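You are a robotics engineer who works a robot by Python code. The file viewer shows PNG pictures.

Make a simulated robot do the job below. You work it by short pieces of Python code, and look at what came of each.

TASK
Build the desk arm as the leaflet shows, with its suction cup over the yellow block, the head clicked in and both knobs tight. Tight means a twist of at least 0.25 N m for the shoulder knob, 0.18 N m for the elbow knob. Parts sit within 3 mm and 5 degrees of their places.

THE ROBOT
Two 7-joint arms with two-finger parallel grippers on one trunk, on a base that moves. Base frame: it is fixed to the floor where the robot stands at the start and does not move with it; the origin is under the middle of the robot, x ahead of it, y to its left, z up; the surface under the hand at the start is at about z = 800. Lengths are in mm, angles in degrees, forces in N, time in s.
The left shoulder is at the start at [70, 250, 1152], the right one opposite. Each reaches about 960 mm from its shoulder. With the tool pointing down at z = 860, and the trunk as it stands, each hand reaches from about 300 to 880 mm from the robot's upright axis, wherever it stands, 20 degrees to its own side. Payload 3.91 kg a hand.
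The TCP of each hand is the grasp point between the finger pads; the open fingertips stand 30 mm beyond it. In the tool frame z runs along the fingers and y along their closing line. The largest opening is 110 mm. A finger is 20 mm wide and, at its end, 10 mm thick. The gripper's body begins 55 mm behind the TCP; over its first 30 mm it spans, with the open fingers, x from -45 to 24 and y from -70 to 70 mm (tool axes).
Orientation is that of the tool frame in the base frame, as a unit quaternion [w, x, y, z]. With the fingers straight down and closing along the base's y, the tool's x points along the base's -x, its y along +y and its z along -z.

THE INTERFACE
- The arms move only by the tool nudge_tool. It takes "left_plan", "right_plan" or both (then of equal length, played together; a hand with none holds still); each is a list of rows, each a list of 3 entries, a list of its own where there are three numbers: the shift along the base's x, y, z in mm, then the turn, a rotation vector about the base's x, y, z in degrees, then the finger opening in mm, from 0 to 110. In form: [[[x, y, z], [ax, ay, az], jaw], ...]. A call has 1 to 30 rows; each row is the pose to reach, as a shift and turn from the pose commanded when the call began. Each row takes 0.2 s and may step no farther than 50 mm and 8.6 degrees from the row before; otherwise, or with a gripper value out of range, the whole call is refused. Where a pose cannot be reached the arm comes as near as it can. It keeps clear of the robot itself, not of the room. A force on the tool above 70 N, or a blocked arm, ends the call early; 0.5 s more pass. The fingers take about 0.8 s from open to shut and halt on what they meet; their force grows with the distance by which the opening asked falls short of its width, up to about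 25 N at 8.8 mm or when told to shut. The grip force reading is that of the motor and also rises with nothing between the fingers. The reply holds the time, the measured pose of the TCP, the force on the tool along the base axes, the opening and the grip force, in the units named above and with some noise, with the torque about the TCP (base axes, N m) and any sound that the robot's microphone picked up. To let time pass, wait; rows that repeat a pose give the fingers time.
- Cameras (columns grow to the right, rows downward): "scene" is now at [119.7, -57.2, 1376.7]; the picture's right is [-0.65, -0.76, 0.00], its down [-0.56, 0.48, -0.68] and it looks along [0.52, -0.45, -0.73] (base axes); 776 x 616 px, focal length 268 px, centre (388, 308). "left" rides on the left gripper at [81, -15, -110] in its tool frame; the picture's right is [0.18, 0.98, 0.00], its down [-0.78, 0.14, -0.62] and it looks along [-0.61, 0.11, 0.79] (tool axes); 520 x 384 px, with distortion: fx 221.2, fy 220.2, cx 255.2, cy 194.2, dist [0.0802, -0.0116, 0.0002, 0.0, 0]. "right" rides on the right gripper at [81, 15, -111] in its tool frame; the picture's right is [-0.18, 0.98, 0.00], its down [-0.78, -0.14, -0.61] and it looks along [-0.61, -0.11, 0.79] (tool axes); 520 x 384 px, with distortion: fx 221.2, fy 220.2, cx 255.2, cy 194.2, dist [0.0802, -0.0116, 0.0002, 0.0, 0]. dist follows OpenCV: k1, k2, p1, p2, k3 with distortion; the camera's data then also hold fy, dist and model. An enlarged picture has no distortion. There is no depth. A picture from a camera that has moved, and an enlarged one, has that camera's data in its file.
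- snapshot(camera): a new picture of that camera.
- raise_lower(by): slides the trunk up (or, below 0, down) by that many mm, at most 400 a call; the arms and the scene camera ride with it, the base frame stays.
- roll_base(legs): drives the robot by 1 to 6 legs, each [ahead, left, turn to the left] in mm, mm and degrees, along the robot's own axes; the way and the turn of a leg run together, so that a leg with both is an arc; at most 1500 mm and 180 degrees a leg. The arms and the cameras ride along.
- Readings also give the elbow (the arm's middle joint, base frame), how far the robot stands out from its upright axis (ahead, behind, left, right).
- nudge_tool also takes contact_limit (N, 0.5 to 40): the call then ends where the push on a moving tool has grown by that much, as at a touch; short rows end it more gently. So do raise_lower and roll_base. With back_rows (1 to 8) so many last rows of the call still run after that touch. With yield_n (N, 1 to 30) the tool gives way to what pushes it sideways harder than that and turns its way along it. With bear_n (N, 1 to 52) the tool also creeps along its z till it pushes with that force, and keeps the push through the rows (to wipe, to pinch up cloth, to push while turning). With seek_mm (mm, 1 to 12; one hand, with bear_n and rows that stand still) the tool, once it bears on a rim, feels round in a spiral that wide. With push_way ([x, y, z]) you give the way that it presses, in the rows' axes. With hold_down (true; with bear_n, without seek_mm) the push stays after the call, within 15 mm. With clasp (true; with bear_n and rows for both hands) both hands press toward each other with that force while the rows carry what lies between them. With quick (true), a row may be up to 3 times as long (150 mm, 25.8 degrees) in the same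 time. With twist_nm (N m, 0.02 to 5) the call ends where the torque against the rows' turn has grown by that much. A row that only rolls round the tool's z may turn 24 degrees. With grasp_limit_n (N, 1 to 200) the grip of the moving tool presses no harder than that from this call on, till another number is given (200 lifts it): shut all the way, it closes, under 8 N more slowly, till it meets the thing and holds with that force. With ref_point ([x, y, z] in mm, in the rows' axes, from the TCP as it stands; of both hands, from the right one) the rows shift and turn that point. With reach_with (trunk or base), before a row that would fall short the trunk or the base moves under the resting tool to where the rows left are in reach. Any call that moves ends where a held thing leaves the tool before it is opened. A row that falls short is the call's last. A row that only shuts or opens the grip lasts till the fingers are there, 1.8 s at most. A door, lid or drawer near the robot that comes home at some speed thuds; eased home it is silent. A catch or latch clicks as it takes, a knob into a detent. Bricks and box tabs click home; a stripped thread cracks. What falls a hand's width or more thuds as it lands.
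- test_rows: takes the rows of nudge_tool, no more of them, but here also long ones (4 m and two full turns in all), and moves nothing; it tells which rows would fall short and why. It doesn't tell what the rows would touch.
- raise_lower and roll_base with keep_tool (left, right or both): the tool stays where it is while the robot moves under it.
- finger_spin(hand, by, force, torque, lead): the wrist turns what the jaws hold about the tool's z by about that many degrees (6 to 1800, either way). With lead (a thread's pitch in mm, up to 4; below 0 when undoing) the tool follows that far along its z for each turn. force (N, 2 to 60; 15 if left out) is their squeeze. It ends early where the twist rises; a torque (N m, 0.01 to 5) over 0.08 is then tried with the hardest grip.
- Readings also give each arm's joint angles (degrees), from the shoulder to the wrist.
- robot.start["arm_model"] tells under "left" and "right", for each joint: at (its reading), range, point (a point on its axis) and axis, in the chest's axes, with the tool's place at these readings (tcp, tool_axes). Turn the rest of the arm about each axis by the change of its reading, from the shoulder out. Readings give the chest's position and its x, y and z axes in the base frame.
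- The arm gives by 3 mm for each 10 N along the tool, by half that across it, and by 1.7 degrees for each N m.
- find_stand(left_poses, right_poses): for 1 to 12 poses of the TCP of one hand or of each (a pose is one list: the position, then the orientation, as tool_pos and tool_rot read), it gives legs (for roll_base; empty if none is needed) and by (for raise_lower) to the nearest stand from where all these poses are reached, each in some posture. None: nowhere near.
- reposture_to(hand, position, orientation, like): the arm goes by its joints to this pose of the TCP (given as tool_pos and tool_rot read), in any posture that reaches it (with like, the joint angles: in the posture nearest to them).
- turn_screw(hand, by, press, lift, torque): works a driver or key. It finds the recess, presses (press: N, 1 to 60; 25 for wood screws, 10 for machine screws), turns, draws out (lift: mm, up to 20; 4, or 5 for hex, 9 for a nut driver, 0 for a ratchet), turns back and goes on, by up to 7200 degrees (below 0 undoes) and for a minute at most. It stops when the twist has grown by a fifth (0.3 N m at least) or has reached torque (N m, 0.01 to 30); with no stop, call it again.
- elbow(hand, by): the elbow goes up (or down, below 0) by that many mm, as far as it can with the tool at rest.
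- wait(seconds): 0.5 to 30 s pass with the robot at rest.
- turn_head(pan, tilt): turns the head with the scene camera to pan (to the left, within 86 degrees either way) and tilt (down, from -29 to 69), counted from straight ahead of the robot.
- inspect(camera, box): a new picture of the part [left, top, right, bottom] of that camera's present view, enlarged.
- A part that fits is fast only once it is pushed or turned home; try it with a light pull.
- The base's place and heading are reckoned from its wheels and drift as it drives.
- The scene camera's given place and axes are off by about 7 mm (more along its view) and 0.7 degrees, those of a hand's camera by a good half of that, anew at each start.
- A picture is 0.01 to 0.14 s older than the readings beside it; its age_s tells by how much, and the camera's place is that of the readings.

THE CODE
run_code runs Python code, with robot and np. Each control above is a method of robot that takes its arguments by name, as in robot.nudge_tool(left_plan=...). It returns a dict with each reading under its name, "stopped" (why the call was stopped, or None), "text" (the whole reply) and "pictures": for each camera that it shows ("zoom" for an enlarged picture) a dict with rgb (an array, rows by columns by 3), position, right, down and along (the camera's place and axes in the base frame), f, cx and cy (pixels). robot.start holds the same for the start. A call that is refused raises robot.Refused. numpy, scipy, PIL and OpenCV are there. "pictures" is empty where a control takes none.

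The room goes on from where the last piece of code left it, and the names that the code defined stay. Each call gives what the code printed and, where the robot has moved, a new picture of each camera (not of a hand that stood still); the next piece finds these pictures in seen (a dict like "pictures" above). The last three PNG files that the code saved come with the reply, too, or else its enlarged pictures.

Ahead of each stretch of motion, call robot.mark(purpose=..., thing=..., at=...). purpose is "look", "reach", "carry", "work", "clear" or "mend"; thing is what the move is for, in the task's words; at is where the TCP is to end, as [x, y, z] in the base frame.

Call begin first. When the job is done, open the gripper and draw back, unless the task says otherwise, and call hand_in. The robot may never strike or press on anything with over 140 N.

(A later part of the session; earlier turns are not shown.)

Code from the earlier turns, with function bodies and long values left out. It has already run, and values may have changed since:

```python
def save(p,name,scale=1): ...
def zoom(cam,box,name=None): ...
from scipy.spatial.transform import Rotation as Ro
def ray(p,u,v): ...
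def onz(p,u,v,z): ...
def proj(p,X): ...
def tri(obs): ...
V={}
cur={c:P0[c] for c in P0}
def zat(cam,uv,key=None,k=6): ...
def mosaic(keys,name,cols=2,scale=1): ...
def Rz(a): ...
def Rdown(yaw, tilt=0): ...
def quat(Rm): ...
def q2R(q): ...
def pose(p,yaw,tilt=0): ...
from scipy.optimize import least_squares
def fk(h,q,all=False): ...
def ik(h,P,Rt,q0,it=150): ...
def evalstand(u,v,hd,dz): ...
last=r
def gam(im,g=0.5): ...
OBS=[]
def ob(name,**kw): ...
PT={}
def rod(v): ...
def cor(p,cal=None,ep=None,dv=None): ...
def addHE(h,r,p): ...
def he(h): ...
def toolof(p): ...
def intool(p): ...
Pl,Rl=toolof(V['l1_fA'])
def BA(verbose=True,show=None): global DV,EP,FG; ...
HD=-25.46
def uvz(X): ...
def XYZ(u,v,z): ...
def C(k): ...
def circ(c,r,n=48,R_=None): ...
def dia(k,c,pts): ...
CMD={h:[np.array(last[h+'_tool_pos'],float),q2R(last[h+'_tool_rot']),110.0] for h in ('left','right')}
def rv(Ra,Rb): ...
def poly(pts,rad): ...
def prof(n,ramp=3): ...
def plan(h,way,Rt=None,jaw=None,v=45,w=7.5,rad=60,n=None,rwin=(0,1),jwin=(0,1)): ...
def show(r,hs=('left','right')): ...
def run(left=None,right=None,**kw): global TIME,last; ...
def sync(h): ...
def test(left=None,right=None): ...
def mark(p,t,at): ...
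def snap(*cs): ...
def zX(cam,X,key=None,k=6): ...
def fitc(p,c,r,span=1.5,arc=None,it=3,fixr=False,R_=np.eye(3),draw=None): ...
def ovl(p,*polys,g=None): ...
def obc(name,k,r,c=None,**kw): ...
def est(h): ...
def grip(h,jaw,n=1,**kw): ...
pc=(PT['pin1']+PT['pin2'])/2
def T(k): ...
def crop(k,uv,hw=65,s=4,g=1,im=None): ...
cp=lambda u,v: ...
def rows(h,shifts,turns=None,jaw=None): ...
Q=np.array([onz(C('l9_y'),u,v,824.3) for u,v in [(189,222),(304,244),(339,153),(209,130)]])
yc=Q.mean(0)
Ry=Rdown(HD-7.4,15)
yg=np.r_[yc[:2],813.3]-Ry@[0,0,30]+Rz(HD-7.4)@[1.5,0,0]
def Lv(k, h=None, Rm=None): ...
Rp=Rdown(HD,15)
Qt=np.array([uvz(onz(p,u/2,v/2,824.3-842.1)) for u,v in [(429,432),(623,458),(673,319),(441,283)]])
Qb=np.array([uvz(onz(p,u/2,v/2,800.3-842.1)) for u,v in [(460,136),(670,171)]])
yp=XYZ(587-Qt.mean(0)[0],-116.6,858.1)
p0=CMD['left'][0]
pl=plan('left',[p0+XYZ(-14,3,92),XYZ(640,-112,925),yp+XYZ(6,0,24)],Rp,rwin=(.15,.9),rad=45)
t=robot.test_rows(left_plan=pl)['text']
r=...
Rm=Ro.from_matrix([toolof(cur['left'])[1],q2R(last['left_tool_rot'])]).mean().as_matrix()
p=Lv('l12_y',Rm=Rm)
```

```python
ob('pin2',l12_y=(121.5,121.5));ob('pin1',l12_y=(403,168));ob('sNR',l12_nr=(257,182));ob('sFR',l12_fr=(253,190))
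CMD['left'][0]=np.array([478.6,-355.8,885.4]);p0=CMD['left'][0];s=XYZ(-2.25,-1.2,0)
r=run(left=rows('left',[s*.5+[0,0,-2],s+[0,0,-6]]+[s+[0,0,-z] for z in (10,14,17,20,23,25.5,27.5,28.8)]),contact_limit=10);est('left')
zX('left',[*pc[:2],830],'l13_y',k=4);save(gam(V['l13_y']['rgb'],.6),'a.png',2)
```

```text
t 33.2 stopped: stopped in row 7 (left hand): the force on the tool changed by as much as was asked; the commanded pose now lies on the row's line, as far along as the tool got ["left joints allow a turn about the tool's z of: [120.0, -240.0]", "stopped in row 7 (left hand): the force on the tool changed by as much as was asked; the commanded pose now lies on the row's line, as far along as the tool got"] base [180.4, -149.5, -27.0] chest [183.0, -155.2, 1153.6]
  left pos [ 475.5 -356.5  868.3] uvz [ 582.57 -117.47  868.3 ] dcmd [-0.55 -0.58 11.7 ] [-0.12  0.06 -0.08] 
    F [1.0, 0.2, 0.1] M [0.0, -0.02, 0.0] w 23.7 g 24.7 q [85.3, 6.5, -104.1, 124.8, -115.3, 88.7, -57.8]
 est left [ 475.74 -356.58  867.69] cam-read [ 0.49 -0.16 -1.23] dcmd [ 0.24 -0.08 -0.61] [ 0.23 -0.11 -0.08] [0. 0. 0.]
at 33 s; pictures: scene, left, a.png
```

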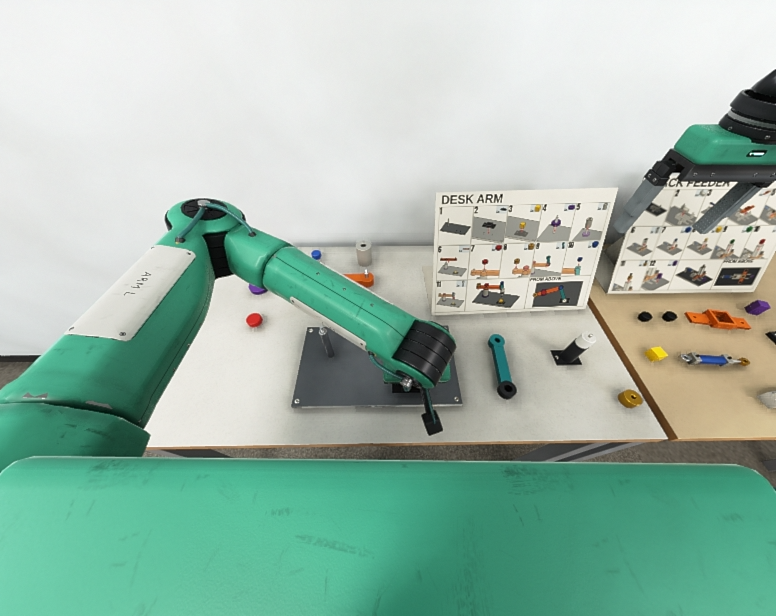

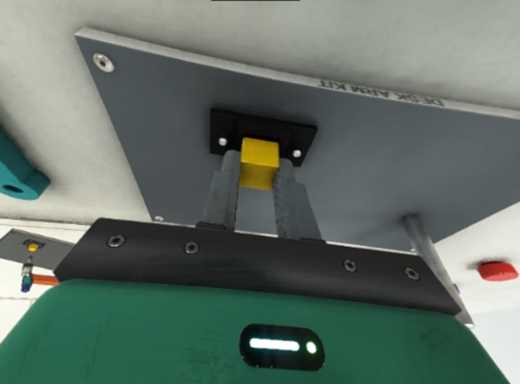

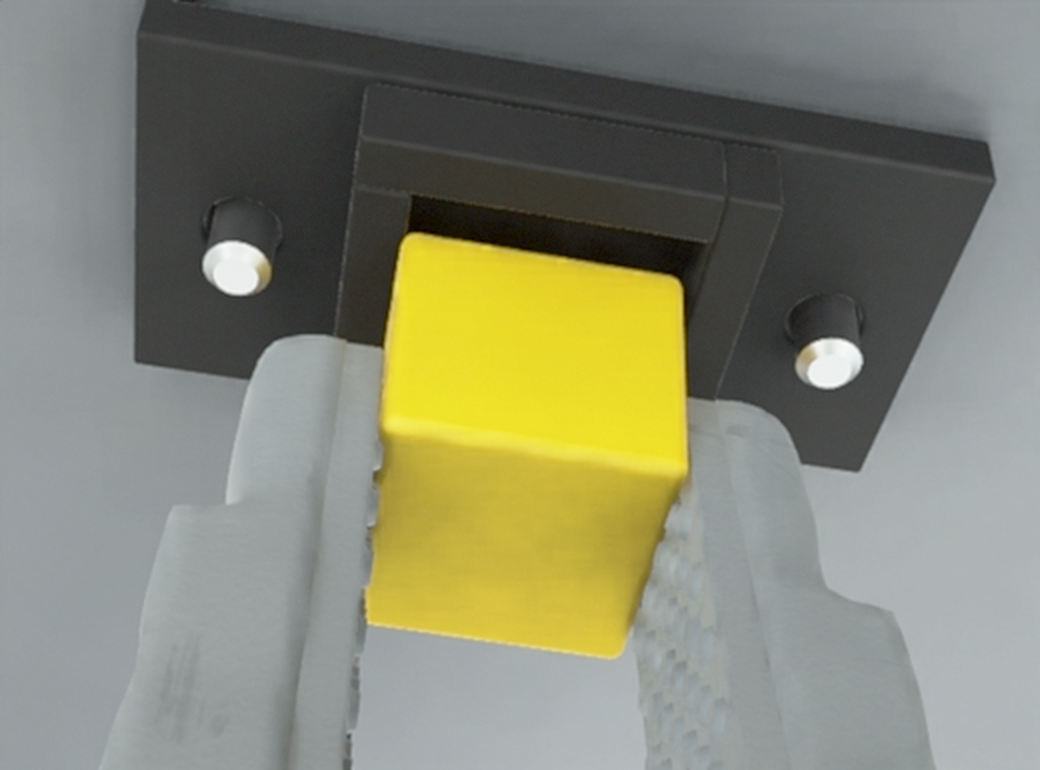

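```python
def Rest(h): return Ro.from_matrix([toolof(cur[h])[1],q2R(last[h+'_tool_rot'])]).mean().as_matrix()
p=Lv('l13_y',Rm=Rest('left'))
for z in (-42.5,-43.5,-44.5):
    a=uvz(onz(p,236/2,273.5/2,z));b=uvz(onz(p,828.5/2,368.5/2,z));print(a,b,np.linalg.norm(a-b),[uvz(onz(p,u/2,v/2,z))[:2] for u,v in [(411,195),(713,243)]])
for z in (-41.8,-42.8,-43.8):
    print([uvz(onz(p,u/2,v/2,z)) for u,v in [(403,230),(683,277)]],[uvz(onz(p,u/2,v/2,z+25)) for u,v in [(379,425),(688,472),(364,623),(622,660)]])
def cubefit(p,pts,a):
    def f(x):
        Rm=Rz(HD)@rod(np.radians(x[3:]));return np.concatenate([proj(p,x[:3]+Rm@(np.array(c)*a/2))-np.array(uv)/2 for c,uv in pts])
    s=least_squares(f,np.r_[XYZ(6,0,-30),0,0,0]);print(a,uvz(s.x[:3]),s.x[3:],s.fun)
for a in (24,25):cubefit(p,[((-1,-1,-1),(403,230)),((-1,1,-1),(683,277)),((-1,-1,1),(379,425)),((-1,1,1),(688,472)),((1,-1,1),(364,623)),((1,1,1),(622,660))],a)
snap('scene');zX('scene',pc,'s13_pins');save(gam(V['s13_pins']['rgb'],.6),'b.png')
```

```text
[  2.12 -26.7  -42.5 ] [  2.06  28.38 -42.5 ] 55.08537534677359 [array([ -9.47, -12.33]), array([-9.74, 14.16])]
[  2.97 -26.79 -43.5 ] [  2.91  28.73 -43.5 ] 55.521961432164424 [array([ -8.71, -12.31]), array([-8.98, 14.39])]
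[  3.82 -26.88 -44.5 ] [  3.76  29.07 -44.5 ] 55.95854751755526 [array([ -7.95, -12.29]), array([-8.23, 14.63])]
[array([ -6.23, -12.56, -41.8 ]), array([ -6.16,  12.38, -41.8 ])] [array([ -7.07, -12.61, -16.8 ]), array([ -7.12,  12.07, -16.8 ]), array([ 17.22, -11.15, -16.8 ]), array([ 17.29,  12.24, -16.8 ])]
[array([ -5.44, -12.54, -42.8 ]), array([ -5.37,  12.6 , -42.8 ])] [array([ -6.09, -12.58, -17.8 ]), array([ -6.14,  12.34, -17.8 ]), array([ 18.44, -11.11, -17.8 ]), array([ 18.51,  12.52, -17.8 ])]
[array([ -4.65, -12.52, -43.8 ]), array([ -4.58,  12.82, -43.8 ])] [array([ -5.12, -12.55, -18.8 ]), array([ -5.17,  12.61, -18.8 ]), array([ 19.66, -11.07, -18.8 ]), array([ 19.73,  12.79, -18.8 ])]
24 [  4.22   0.01 -27.91] [ 0.56 -0.39  1.47] [ 2.33  1.21 -0.32 -1.63  1.23  1.09 -1.22 -0.88 -3.62  0.42  1.55 -0.27]
25 [  8.78   0.65 -32.56] [ 0.56 -0.39  1.47] [ 2.33  1.21 -0.32 -1.63  1.23  1.09 -1.22 -0.88 -3.62  0.42  1.55 -0.27]
at 33 s; pictures: b.png
```

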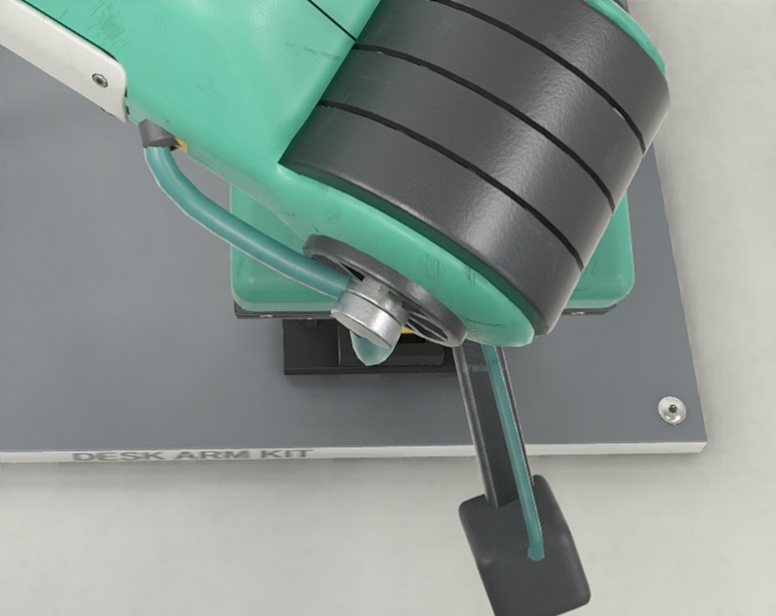

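```python
s=XYZ(-2.1,1.15,0)
r=run(left=rows('left',[s+[0,0,-z] for z in (-.3,0.5,2,4,6.5,8.5,10,10.8)]),contact_limit=10);est('left')
zX('left',[*pc[:2],830],'l14_y',k=4);save(gam(V['l14_y']['rgb'],.6),'a.png',2)
```

```text
t 35.0 stopped: None ["left joints allow a turn about the tool's z of: [130.0, -250.0]"] base [180.4, -149.5, -27.0] chest [182.8, -155.0, 1153.9]
  left pos [ 474.8 -354.1  861. ] uvz [ 580.91 -115.6   861.  ] dcmd [0.7  0.46 3.5 ] [-0.03 -0.11  0.  ] 
    F [0.2, 0.6, 8.1] M [0.02, 0.1, 0.01] w 23.7 g 25.4 q [84.7, 6.6, -105.1, 124.9, -116.6, 88.3, -57.4]
 est left [ 474.67 -354.08  860.66] cam-read [-0.27  0.04 -0.68] dcmd [0.57 0.48 3.16] [ 0.18 -0.17 -0.15] [-0.03 -0.11  0.  ]
at 35 s; pictures: scene, left, a.png
```

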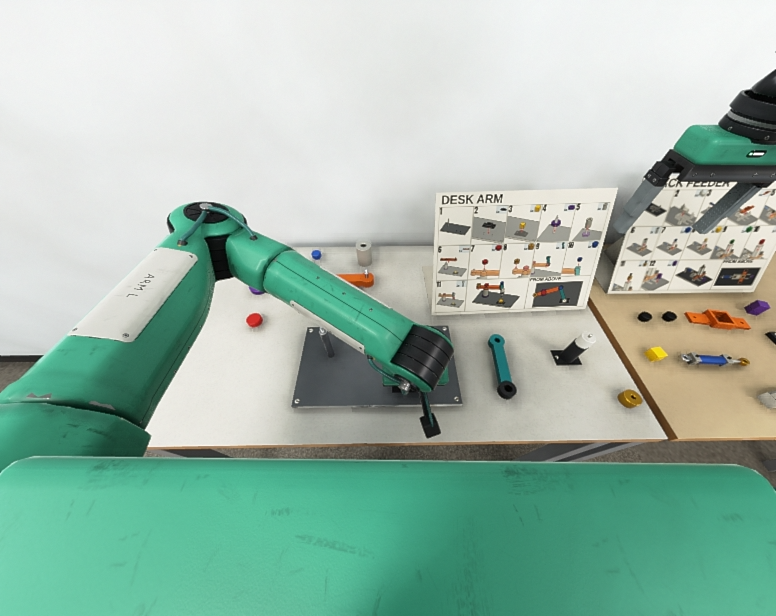

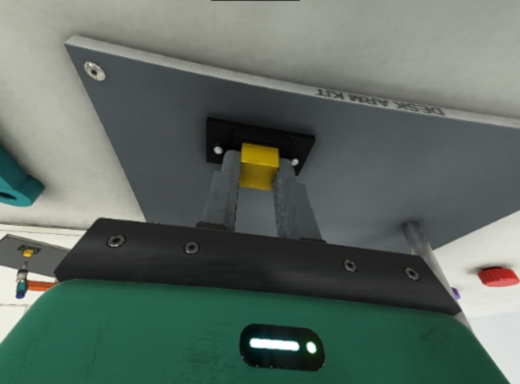

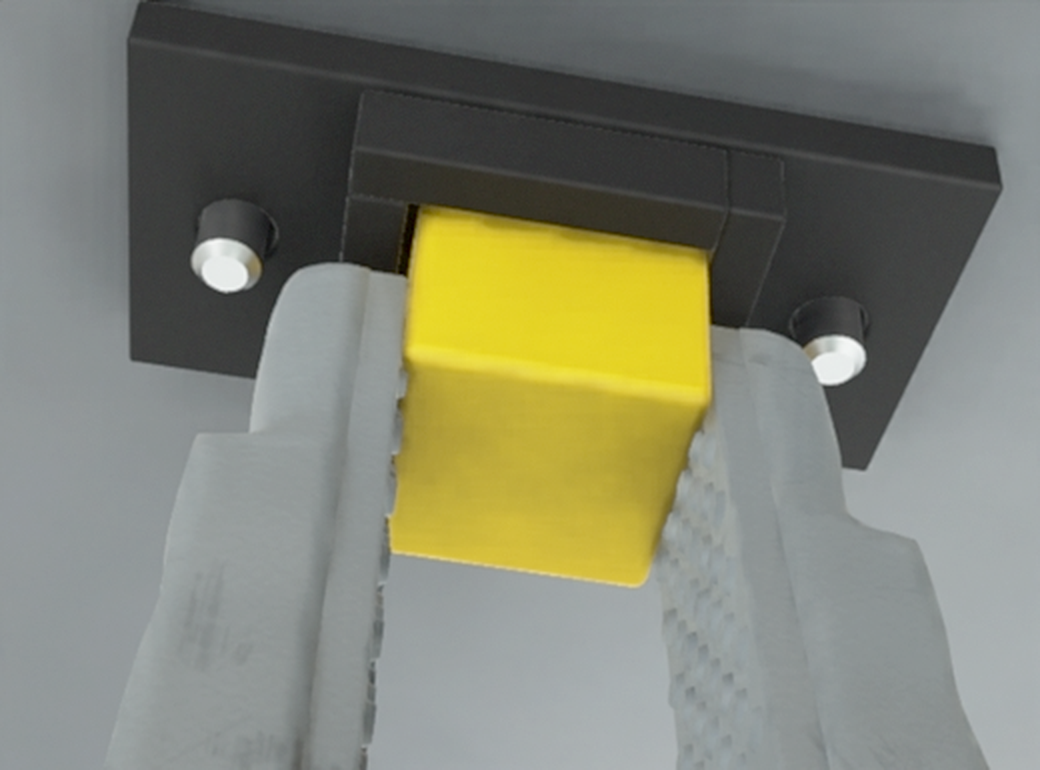

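```python
mark('clear','yellow block',CMD['left'][0]+[0,0,35])
r=run(left=rows('left',[[0,0,2.8],[0,0,2.8],[0,0,9],[0,0,21],[0,0,35]],jaw=[0,34,34,34,34]));P,Rm=est('left');CMD['left'][0]=(P*2+CMD['left'][0])/3
Ru=Rdown(HD+90,-28);pu=PT['purple']
ug=np.r_[pu[:2],805.7]-Ru@[-3.5,0,30]
print('low corner',(ug+Ru@[-10,0,30])[2],uvz(ug))
pl=plan('left',[XYZ(640,-95,935),XYZ(795,-5,935),ug+[0,0,85],ug+[0,0,30]],Ru,80,rwin=(0,.9),jwin=(.4,.85),rad=60)
t=robot.test_rows(left_plan=pl)['text'];print(t,len(pl))
if t.startswith('every'):
    mark('reach','purple ring',ug);r=run(left=pl);est('left');snap('scene')
    zX('left',pu,'l16_pur',k=2.5);zX('scene',pc,'s16_pins')
    obc('purple','l16_pur',28.5,span=2.5)
    save(V['l16_pur*'],'a.png',2);save(gam(V['s16_pins']['rgb'],.6),'b.png')
```

```text
t 36.6 stopped: None ["left joints allow a turn about the tool's z of: [120.0, -240.0]"] base [180.4, -149.5, -27.0] chest [182.9, -155.1, 1153.7]
  left pos [ 475.9 -353.4  893.9] uvz [ 581.6 -114.5  893.9] dcmd [1.8  1.16 1.4 ] [0. 0. 0.] 
    F [-0.4, 0.6, 0.0] M [0.01, 0.0, 0.0] w 33.9 g 0.1 q [87.4, 6.9, -101.4, 126.3, -112.0, 90.1, -57.7]
 est left [ 475.26 -353.6   893.49] cam-read [-1.27 -0.4  -0.81] dcmd [1.17 0.96 0.99] [ 0.21 -0.06 -0.03] [0. 0. 0.]
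low corner 802.6484348418918 [890.66 307.68 833.83]
every row is in reach 18
t 41.3 stopped: None ["left joints allow a turn about the tool's z of: [90.0, -250.0]"] base [180.4, -149.5, -27.0] chest [183.3, -154.0, 1154.4]
  left pos [ 936.4 -107.2  865.2] uvz [891.55 305.75 865.2 ] dcmd [-0.03 -2.12  1.37] [ 0.07  0.08 -0.17] 
    F [0.3, 0.6, 0.1] M [-0.02, -0.03, 0.01] w 78.8 g 0.0 q [72.9, 56.4, -81.3, 76.1, -70.5, 73.6, -75.2]
 est left [ 936.72 -107.39  865.18] cam-read [ 0.63 -0.38 -0.03] dcmd [ 0.29 -2.31  1.35] [ 0.09  0.15 -0.3 ] [ 0.07  0.08 -0.17]
purple l16_pur [ 932.16 -114.47  812.93] d 58.11 e 0.04 [258.83 193.19]
at 41 s; pictures: scene, left, a.png, b.png
```

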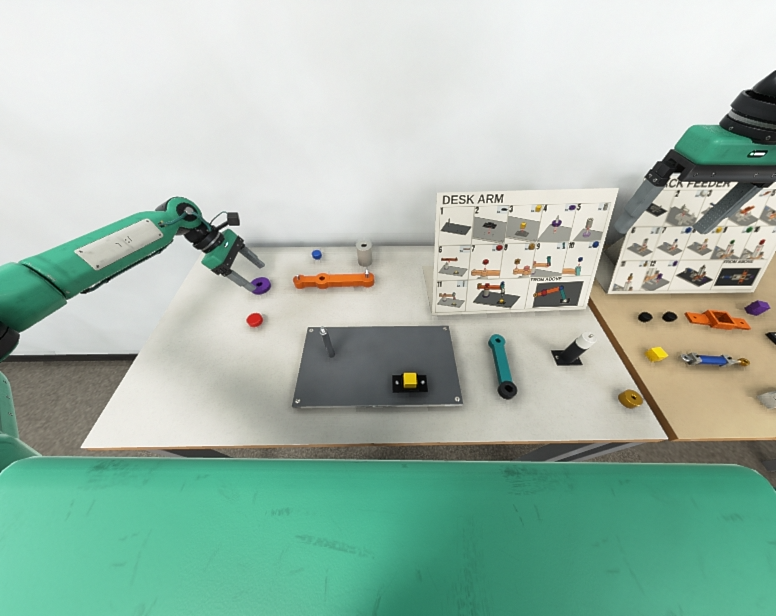

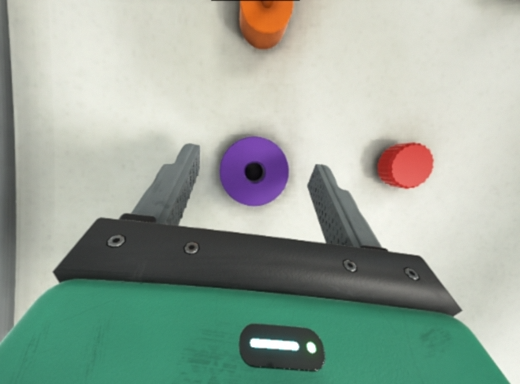

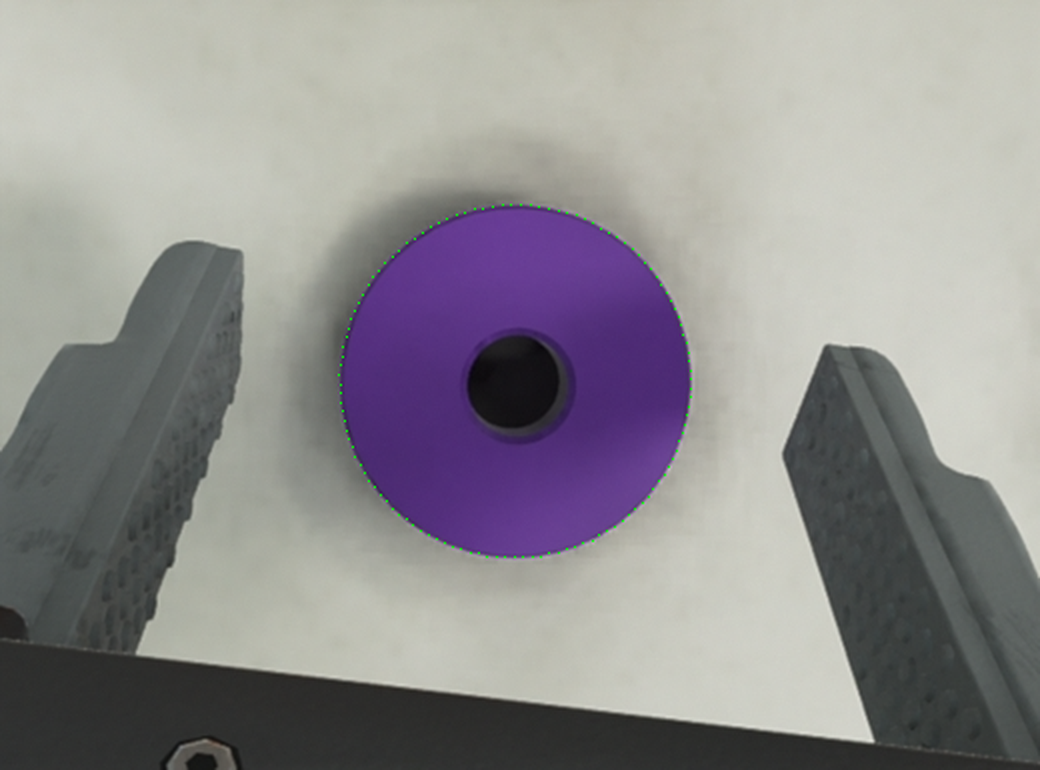

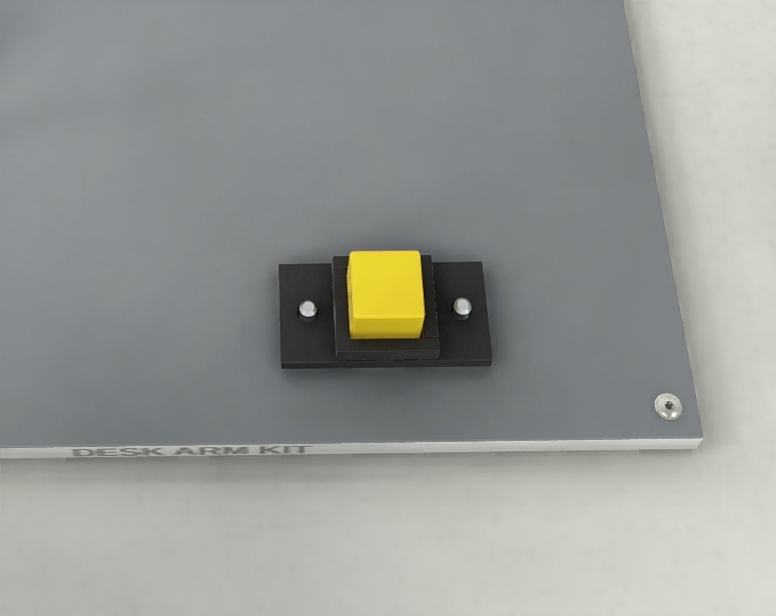

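```python
zX('left',PT['red'],'l16_red',k=5);obc('red','l16_red',18.5,span=1.5)
BA(False,['pin1','pin2','post','sleeve','blue','purple','red','orH','orE','orT']);print(DV[('left',16)])
CMD['left'][0]=toolof(cur['left'])[0]*.5+.5*np.array(last['left_tool_pos'])
pu=PT['purple'];ug=np.r_[pu[:2],806.0]-Ru@[-3.0,0,30]
r=run(left=plan('left',[ug],Ru,v=10),contact_limit=10)
if not r['stopped']:
    grip('left',0,2);est('left');zX('left',pu,'l18_pur',k=2.5)
    p=Lv('l18_pur',Rm=Rest('left'));im=p['rgb'].copy();c=fitc(p,pu-CMD['left'][0],29,span=2.5,draw=im);print(uvz(c[0]),c[1:]);save(im,'a.png',2)
```

```text
red l16_red [808.46 -81.42 820.26] d 37.69 e 0.21 [259.91 199.33]
scene [  1.97  -1.79 -11.2    0.18  -0.17  -0.44] [1.08 1.06 0.79 0.09 0.09 0.07]
left [-1.18 -1.07  2.69  0.39 -0.07  0.27] [0.3  0.38 0.56 0.1  0.09 0.06]
right [ 1.54 -2.16  0.13  0.18 -0.03  0.03] [0.31 0.42 0.61 0.12 0.09 0.07]
ep [ 2.12 -2.06  0.6 ] fg [ 9.82  0.87 29.92] [0.09 0.18 0.37] cost 43.18295422999154
rms 0.4607360777644214 [(('red', 's1_left'), [-2.3, -1.2])] finger [ 0.   0.2  0.4  2.  -2.   0.  -0.2  1.   0.6  0.6 -1.  -0.  -0.2  0.2 -0.  -1.2 -0.8 -0.8  0.6 -0.8  0.8 -1. ]
blue [ 983.86 -301.18  819.4 ] uv 1017.8 151.0 [1.01 0.47 1.1 ]
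orE [ 813.23 -401.83  853.16] uv 907.0 -13.2 [0.58 0.39 0.76]
orH [ 864.48 -282.65  823.41] uv 902.0 116.4 [0.61 0.4  0.77]
orT [ 892.2  -222.38  838.4 ] uv 901.1 182.8 [0.64 0.44 0.79]
pin1 [ 491.84 -332.2   823.7 ] uv 586.9 -88.5 [0.37 0.36 0.53]
pin2 [ 467.74 -382.67  823.71] uv 586.8 -144.4 [0.36 0.36 0.57]
post [ 625.52 -227.43  927.35] uv 662.5 63.6 [1.21 0.46 1.49]
purple [ 931.85 -114.74  812.64] uv 890.7 297.0 [0.59 0.5  0.93]
red [807.65 -81.56 819.75] uv 764.3 273.6 [0.51 0.44 0.72]
sleeve [ 898.25 -430.4   865.47] uv 996.0 -2.5 [0.61 0.46 0.75]
[ 0.13 -0.28 -0.17  0.02  0.02 -0.01]
t 43.2 stopped: None ["left joints allow a turn about the tool's z of: [90.0, -270.0]"] base [180.4, -149.5, -27.0] chest [183.3, -154.0, 1154.4]
  left pos [ 937.7 -103.1  831.7] uvz [890.96 310.01 831.7 ] dcmd [ 0.94  1.32 -2.2 ] [ 0.06  0.04 -0.32] 
    F [-1.1, 0.0, 0.1] M [0.02, -0.04, -0.03] w 78.8 g 0.1 q [70.0, 55.6, -81.4, 73.9, -70.7, 71.4, -77.8]
t 44.1 stopped: None ["left joints allow a turn about the tool's z of: [90.0, -270.0]"] base [180.4, -149.5, -27.0] chest [183.4, -154.0, 1154.4]
  left pos [ 937.8 -102.7  832. ] uvz [890.87 310.42 832.  ] dcmd [ 1.04  1.72 -1.9 ] [ 0.2   0.29 -0.23] 
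    F [-0.4, -0.5, -0.1] M [0.0, 0.01, 0.04] w 56.2 g 25.4 q [70.1, 55.6, -81.4, 73.8, -70.7, 71.6, -77.8]
 est left [ 937.85 -102.61  831.65] cam-read [ 0.09  0.17 -0.69] dcmd [ 1.08  1.8  -2.24] [ 0.16  0.32 -0.24] [ 0.2   0.29 -0.23]
[ -0.47 -13.16 -21.25] (np.float64(29.465091551690925), np.float64(0.04314482066522096))
at 44 s; pictures: scene, left, a.png
```

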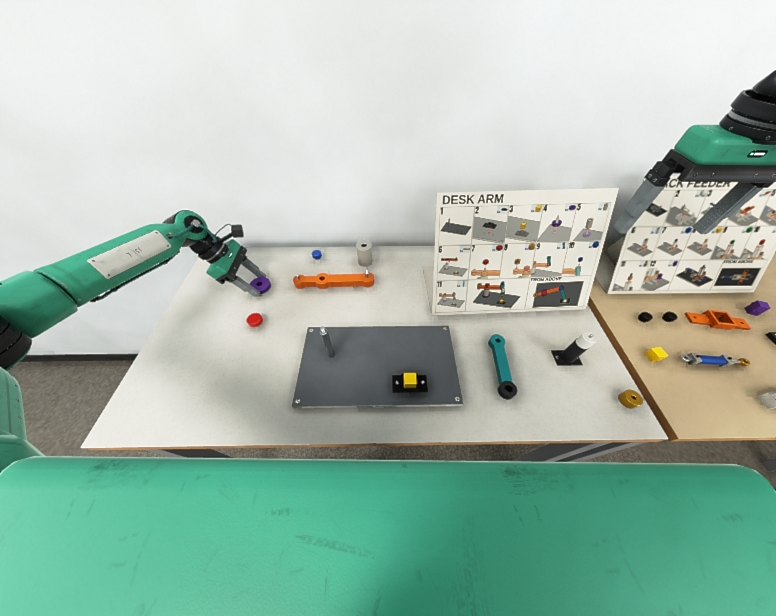

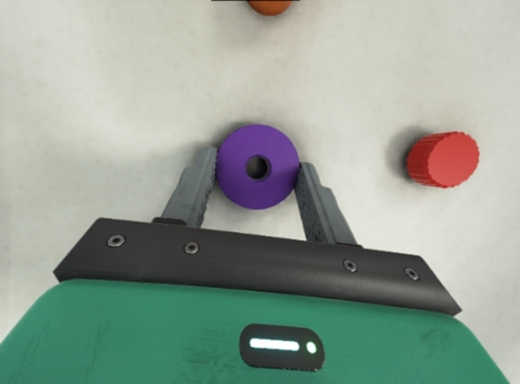

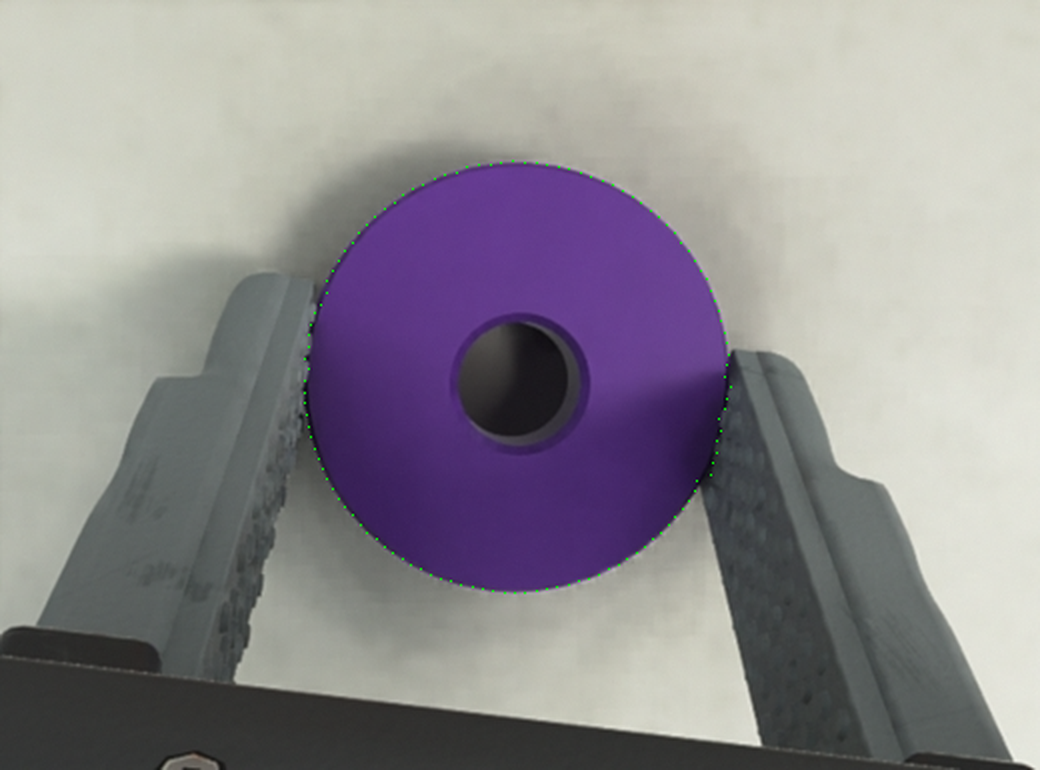

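```python
CMD['left'][0]=CMD['left'][0]+0.7*np.array([1.08,1.8,-2.24]);p0=CMD['left'][0]
hv=XYZ(663,76.8,964)
pl=plan('left',[p0+[0,0,70],hv+XYZ(25,22,32),hv],Ru,rad=50)
t=robot.test_rows(left_plan=pl+rows('left',[hv-p0+[0,0,-z] for z in (60,122)]))['text'];print(t,len(pl))
if t.startswith('every'):
    mark('carry','purple ring onto the post',XYZ(663,76.8,844));r=run(left=pl);est('left');snap('scene')
    zX('left',PT['post'],'l19_post');zX('left',PT['post']+[0,0,15],'l19_pur',k=2.5);zX('left',PT['sFL'],'l19_fl');zX('left',PT['sNL'],'l19_nl');zX('scene',PT['post']-[0,0,10],'s19_post')
    mosaic(['l19_post','l19_pur','l19_fl','l19_nl'],'a.png');save(V['s19_post'],'b.png')
```

```text
every row is in reach 12
t 47.7 stopped: None ["left joints allow a turn about the tool's z of: [150.0, -190.0]"] base [180.4, -149.5, -27.0] chest [182.2, -153.1, 1153.8]
  left pos [ 632.9 -213.9  964.5] uvz [663.39  78.94 964.5 ] dcmd [1.27 1.77 0.5 ] [ 0.2   0.29 -0.23] 
    F [0.4, -0.7, -0.2] M [-0.01, 0.04, 0.02] w 56.2 g 25.0 q [80.0, 58.7, -82.2, 130.9, -85.6, 66.1, -18.8]
 est left [ 632.63 -214.46  964.62] cam-read [-0.54 -1.12  0.23] dcmd [1.   1.21 0.62] [ 0.2   0.31 -0.35] [ 0.2   0.29 -0.23]
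at 48 s; pictures: scene, left, a.png, b.png
```

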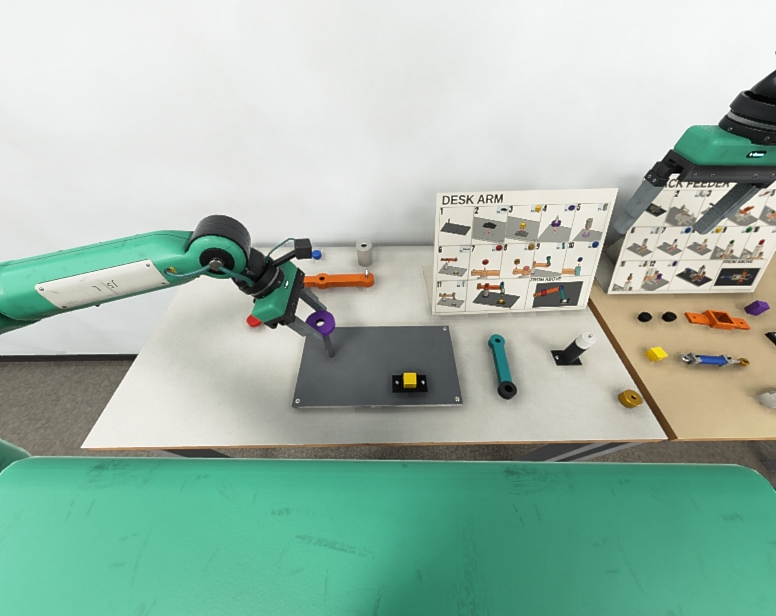

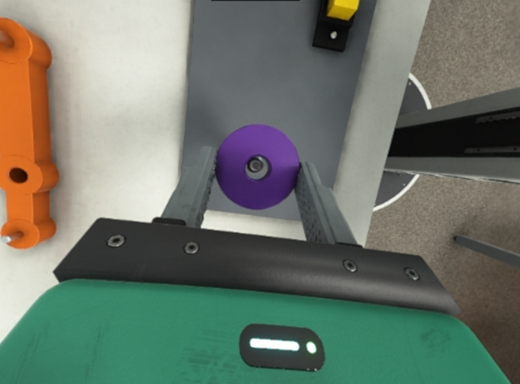

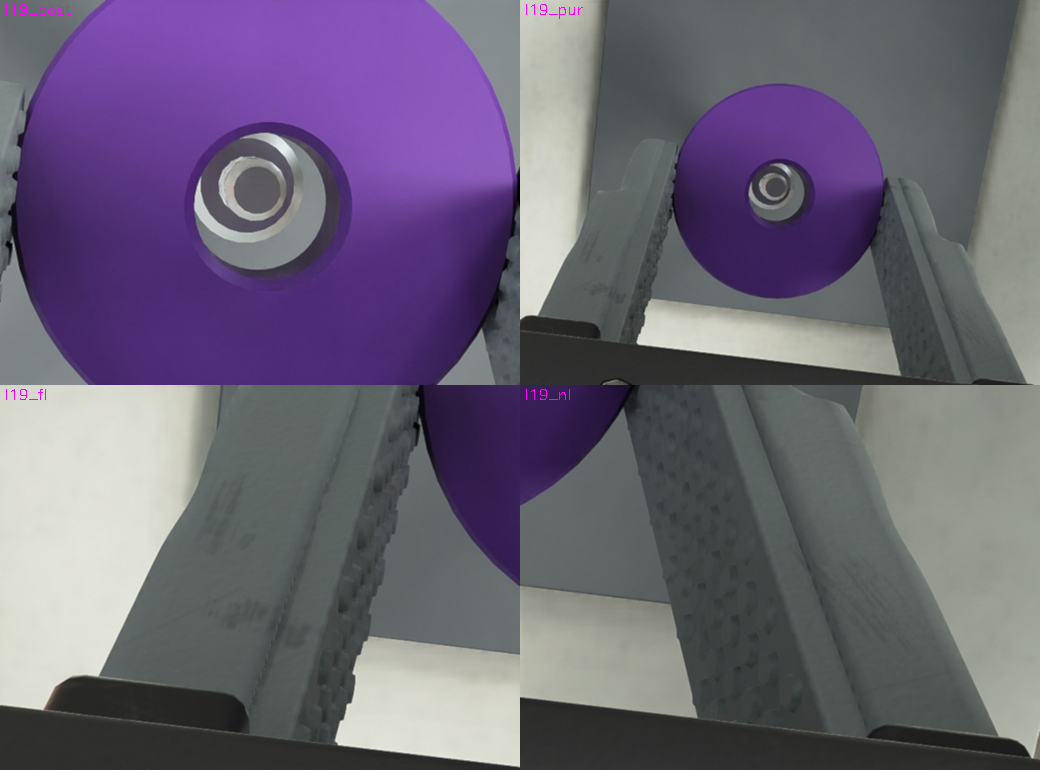

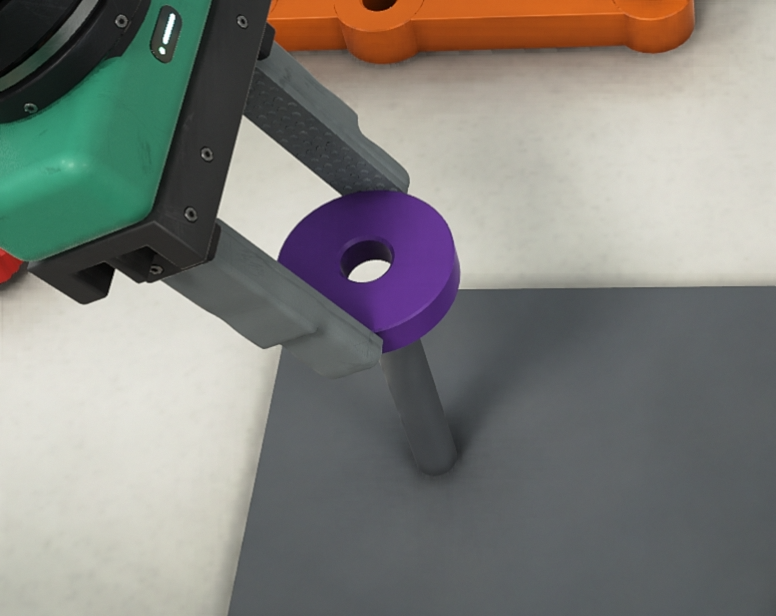

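```python
p=Lv('l19_post',Rm=Rest('left'));im=p['rgb'].copy()
a=fitc(p,onz(p,268,206,-19.2),9.5,span=.5,draw=im);b=fitc(p,onz(p,257,188,-37.2),3,span=.4,draw=im);c=fitc(p,onz(p,246,186,-52),8,span=.6,draw=im,arc=(50,200))
for x in (a,b,c):print(uvz(x[0]),x[1:])
off=b[0]-a[0];off[2]=0;print(uvz(off))
ob('post',l19_post=tuple(proj(p,b[0])))
zX('left',PT['pin1'],'l19_pin1');zX('left',PT['orH'],'l19_orH');obc('orH','l19_orH',9.5,span=1.2);obc('pin1','l19_pin1',3,c=PT['pin1']-[0,0,1],span=1.2);OBS.pop()
V['x']=dict(p,rgb=im);mosaic(['x','l19_orH*','l19_pin1*'],'a.png')
```

```text
[ -0.35 -13.21 -19.2 ] (np.float64(9.662508835578429), np.float64(0.019992638862358802))
[ -0.53 -14.41 -37.2 ] (np.float64(2.9786574785829893), np.float64(0.01942730110085167))
[ -0.42 -14.4  -52.  ] (np.float64(7.951513472350086), np.float64(0.020627240220012943))
[-0.18 -1.2   0.  ]
orH l19_orH [ 865.06 -283.72  823.41] d 16.60 e 0.02 [121.15 192.16]
pin1 l19_pin1 [ 493.06 -332.37  822.7 ] d 6.16 e 0.04 [250.54 192.83]
at 48 s; pictures: a.png
```

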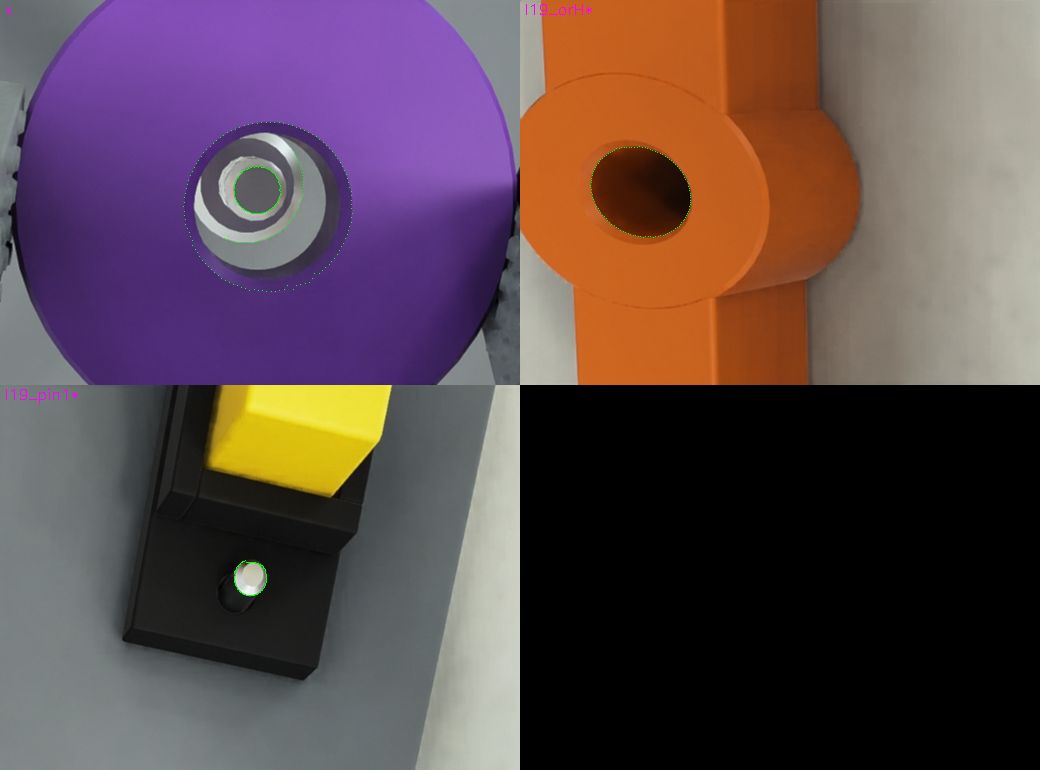

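```python
ob('pin1',l19_pin1=(253,190));OBS[:]=[o for o in OBS if o[:2]!=('orH','l19_orH')];ob('orH',l19_orH=(118.5,192))
p0=CMD['left'][0]
zs=[2,6,10,14,17,20,23,27]+list(np.linspace(32,114,18))+[117.5,120,121.5,122]
r=run(left=rows('left',[off+[0,0,-z] for z in zs]),contact_limit=12);est('left');snap('scene')
zX('scene',PT['post']-[0,0,60],'s20_post');save(V['s20_post'],'a.png')
```

```text
t 53.8 stopped: None ["left joints allow a turn about the tool's z of: [150.0, -190.0]"] base [180.4, -149.5, -27.0] chest [181.7, -153.1, 1153.3]
  left pos [ 630.3 -216.1  843.6] uvz [661.99  75.84 843.6 ] dcmd [-0.65  0.57  1.6 ] [ 0.1   0.24 -0.21] 
    F [0.2, 0.1, 4.5] M [-0.01, -0.01, -0.02] w 56.2 g 25.0 q [68.1, 57.1, -89.7, 126.3, -100.0, 56.2, -22.1]
 est left [ 630.89 -215.9   843.34] cam-read [ 1.18  0.41 -0.53] dcmd [-0.06  0.78  1.34] [ 0.05  0.29 -0.25] [ 0.1   0.24 -0.21]
at 54 s; pictures: scene, left, a.png
```

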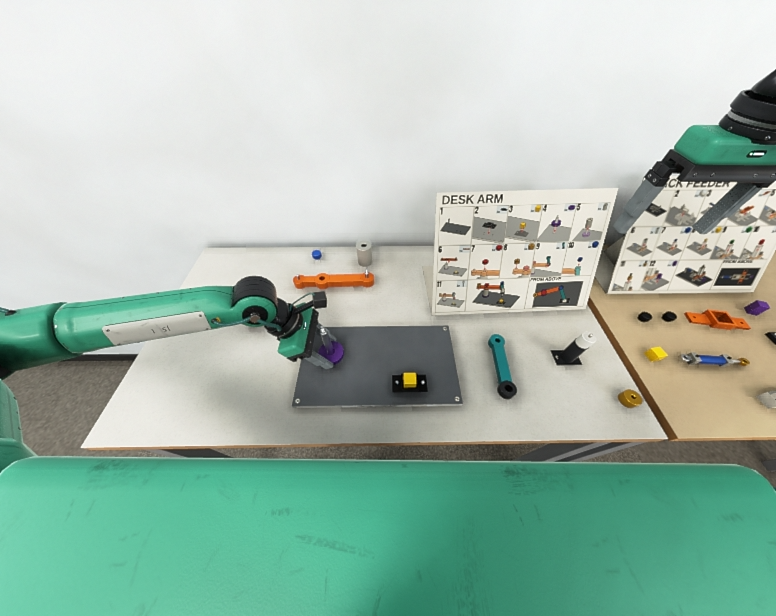

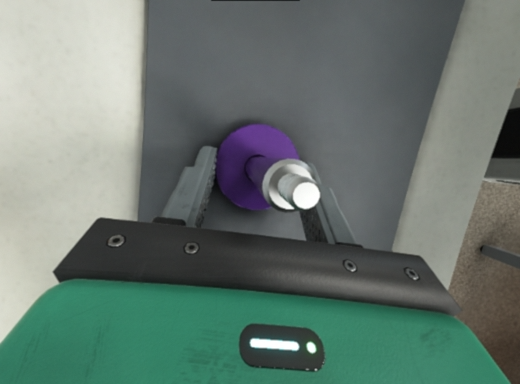

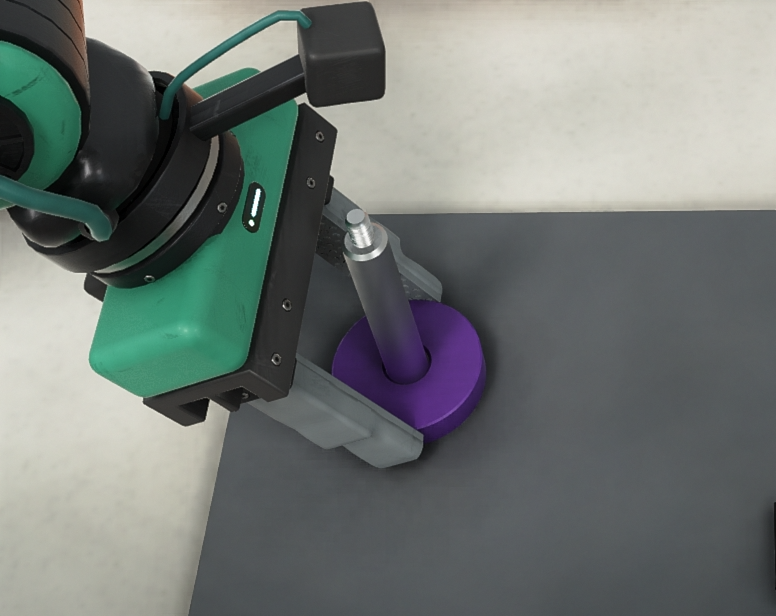

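```python
zat('left',(295,187),'l20_post',k=4);ob('post',s20_post=(356,216.5))
p=Lv('l20_post',Rm=Rest('left'));im=p['rgb'].copy()
pf=Lv('l20_full',Rm=Rest('left'))
b=fitc(p,onz(pf,306,195,84),3,span=.5,draw=im);print(uvz(b[0]),b[1:]);ob('post',l20_post=tuple(proj(p,b[0])))
def onplane(p,u,v,P,n):
    o,d=ray(p,u,v);return o+d*((P-o)@n)/(d@n)
print('body',[(Rl.T@(onplane(C('s1_lh'),u,v,Pl+Rl@[24,0,0],Rl[:,0])-Pl)).round() for u,v in [(167,275),(584,275),(131,80),(588,80)]])
p0=CMD['left'][0];up=-Ru[:,2]
mark('clear','purple ring',p0+up*75)
r=run(left=rows('left',[[0,0,1.3],[0,0,1.3]]+[up*d for d in (10,30,55,75)],jaw=[0,70,70,70,70,70]))
ps=PT['sleeve'];Rs=Rdown(HD+90)
pl=plan('left',[XYZ(760,110,945),[*ps[:2],945],[*ps[:2],906]],Rs,66,rwin=(.15,.85),rad=38)
t=robot.test_rows(left_plan=pl)['text'];print(t,len(pl));save(im,'a.png')
```

```text
[ -1.1  -13.12  84.  ] (np.float64(3.0760065648767814), np.float64(0.019467569247740624))
body [array([ 24.,  56., -57.]), array([ 24., -55., -58.]), array([  24.,   55., -101.]), array([  24.,  -57., -102.])]
t 55.7 stopped: None ["left joints allow a turn about the tool's z of: [140.0, -190.0]"] base [180.4, -149.5, -27.0] chest [182.0, -153.0, 1154.2]
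  left pos [ 645.  -183.7  907.4] uvz [661.33 111.41 907.4 ] dcmd [-1.08  1.18 -0.82] [ 0.1   0.24 -0.21] 
    F [0.2, 0.1, -0.5] M [-0.01, 0.0, 0.01] w 70.3 g 0.1 q [74.3, 63.7, -86.4, 129.6, -89.8, 60.7, -26.3]
every row is in reach 12
at 56 s; pictures: scene, left, a.png
```

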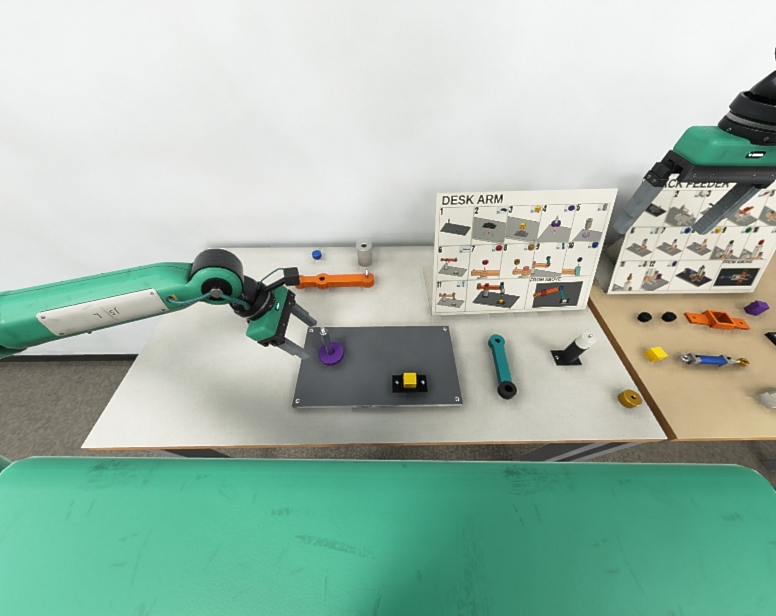

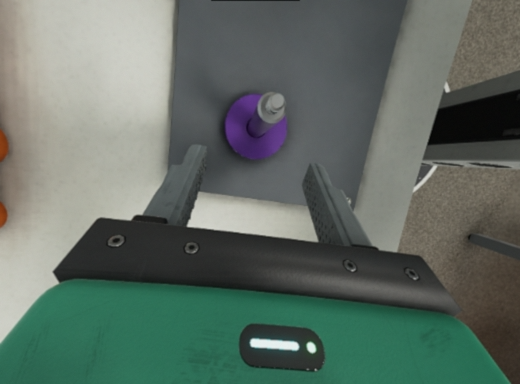

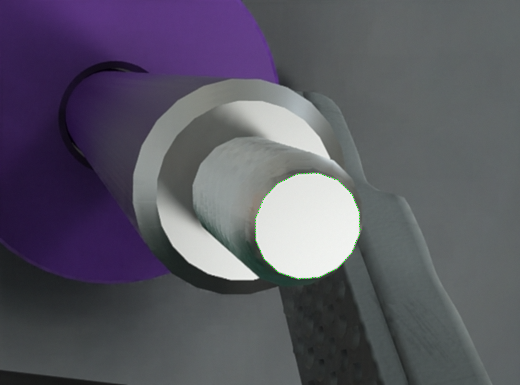

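```python
est('left');zX('left',PT['post'],'l21_post');obc('post','l21_post',3,c=onz(C('l21_full'),277,100,927.5),span=.7)
p=Lv('l20_post',Rm=Rest('left'))
for z in (68,69,70,71,72):print(z,[(uvz(x[0]),round(x[1],2)) for x in [fitc(p,onz(p,236,187,z),8,span=.4,arc=(-60,120))]])
mark('reach','grey sleeve',[*ps[:2],867.5]);r=run(left=pl);est('left');snap('scene')
zX('left',ps,'l22_sl',k=2.5);obc('sleeve','l22_sl',22.3,span=2.5,arc=(-20,150));obc('sleeve','l22_sl',9.6,c=onz(C('l22_sl'),*OBS[-1][2:],865.5),span=.5)
zX('left',PT['orE']-[0,0,12],'l22_orE',k=4);zX('left',PT['orH'],'l22_orH',k=4)
mosaic(['l21_post*','l22_sl*','l22_orE','l22_orH'],'a.png')
```

```text
est left [ 645.41 -184.01  906.93] cam-read [ 0.82 -0.62 -0.93] dcmd [-0.67  0.87 -1.29] [ 0.08  0.27 -0.21] [ 0.1   0.24 -0.21]
post l21_post [ 624.86 -227.62  927.5 ] d 6.03 e 0.02 [265.97 182.49]
68 [(array([ -1.07, -13.12,  68.  ]), np.float64(8.14))]
69 [(array([ -0.81, -13.22,  69.  ]), np.float64(8.02))]
70 [(array([ -0.54, -13.32,  70.  ]), np.float64(7.89))]
71 [(array([ -0.28, -13.43,  71.  ]), np.float64(7.77))]
72 [(array([ -0.04, -13.56,  72.  ]), np.float64(7.68))]
t 58.6 stopped: None ["left joints allow a turn about the tool's z of: [120.0, -220.0]"] base [180.3, -149.5, -27.0] chest [183.6, -155.8, 1155.3]
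  left pos [ 896.6 -431.1  906.2] uvz [994.85  -3.8  906.2 ] dcmd [-1.65 -0.7   0.2 ] [ 0.01  0.41 -0.12] 
    F [0.0, -0.3, -0.4] M [-0.02, -0.01, 0.0] w 67.3 g 0.0 q [86.0, 9.8, -91.6, 50.0, -91.3, 85.5, -48.6]
 est left [ 896.62 -431.11  905.23] cam-read [ 0.03 -0.03 -1.94] dcmd [-1.63 -0.71 -0.77] [-0.06  0.38 -0.27] [ 0.01  0.41 -0.12]
sleeve l22_sl [ 897.9  -430.86  865.47] d 45.21 e 0.08 [259.93 188.35]
sleeve l22_sl [ 898.45 -430.24  865.5 ] d 18.27 e 0.09 [258.72 190.6 ]
at 59 s; pictures: scene, left, a.png
```

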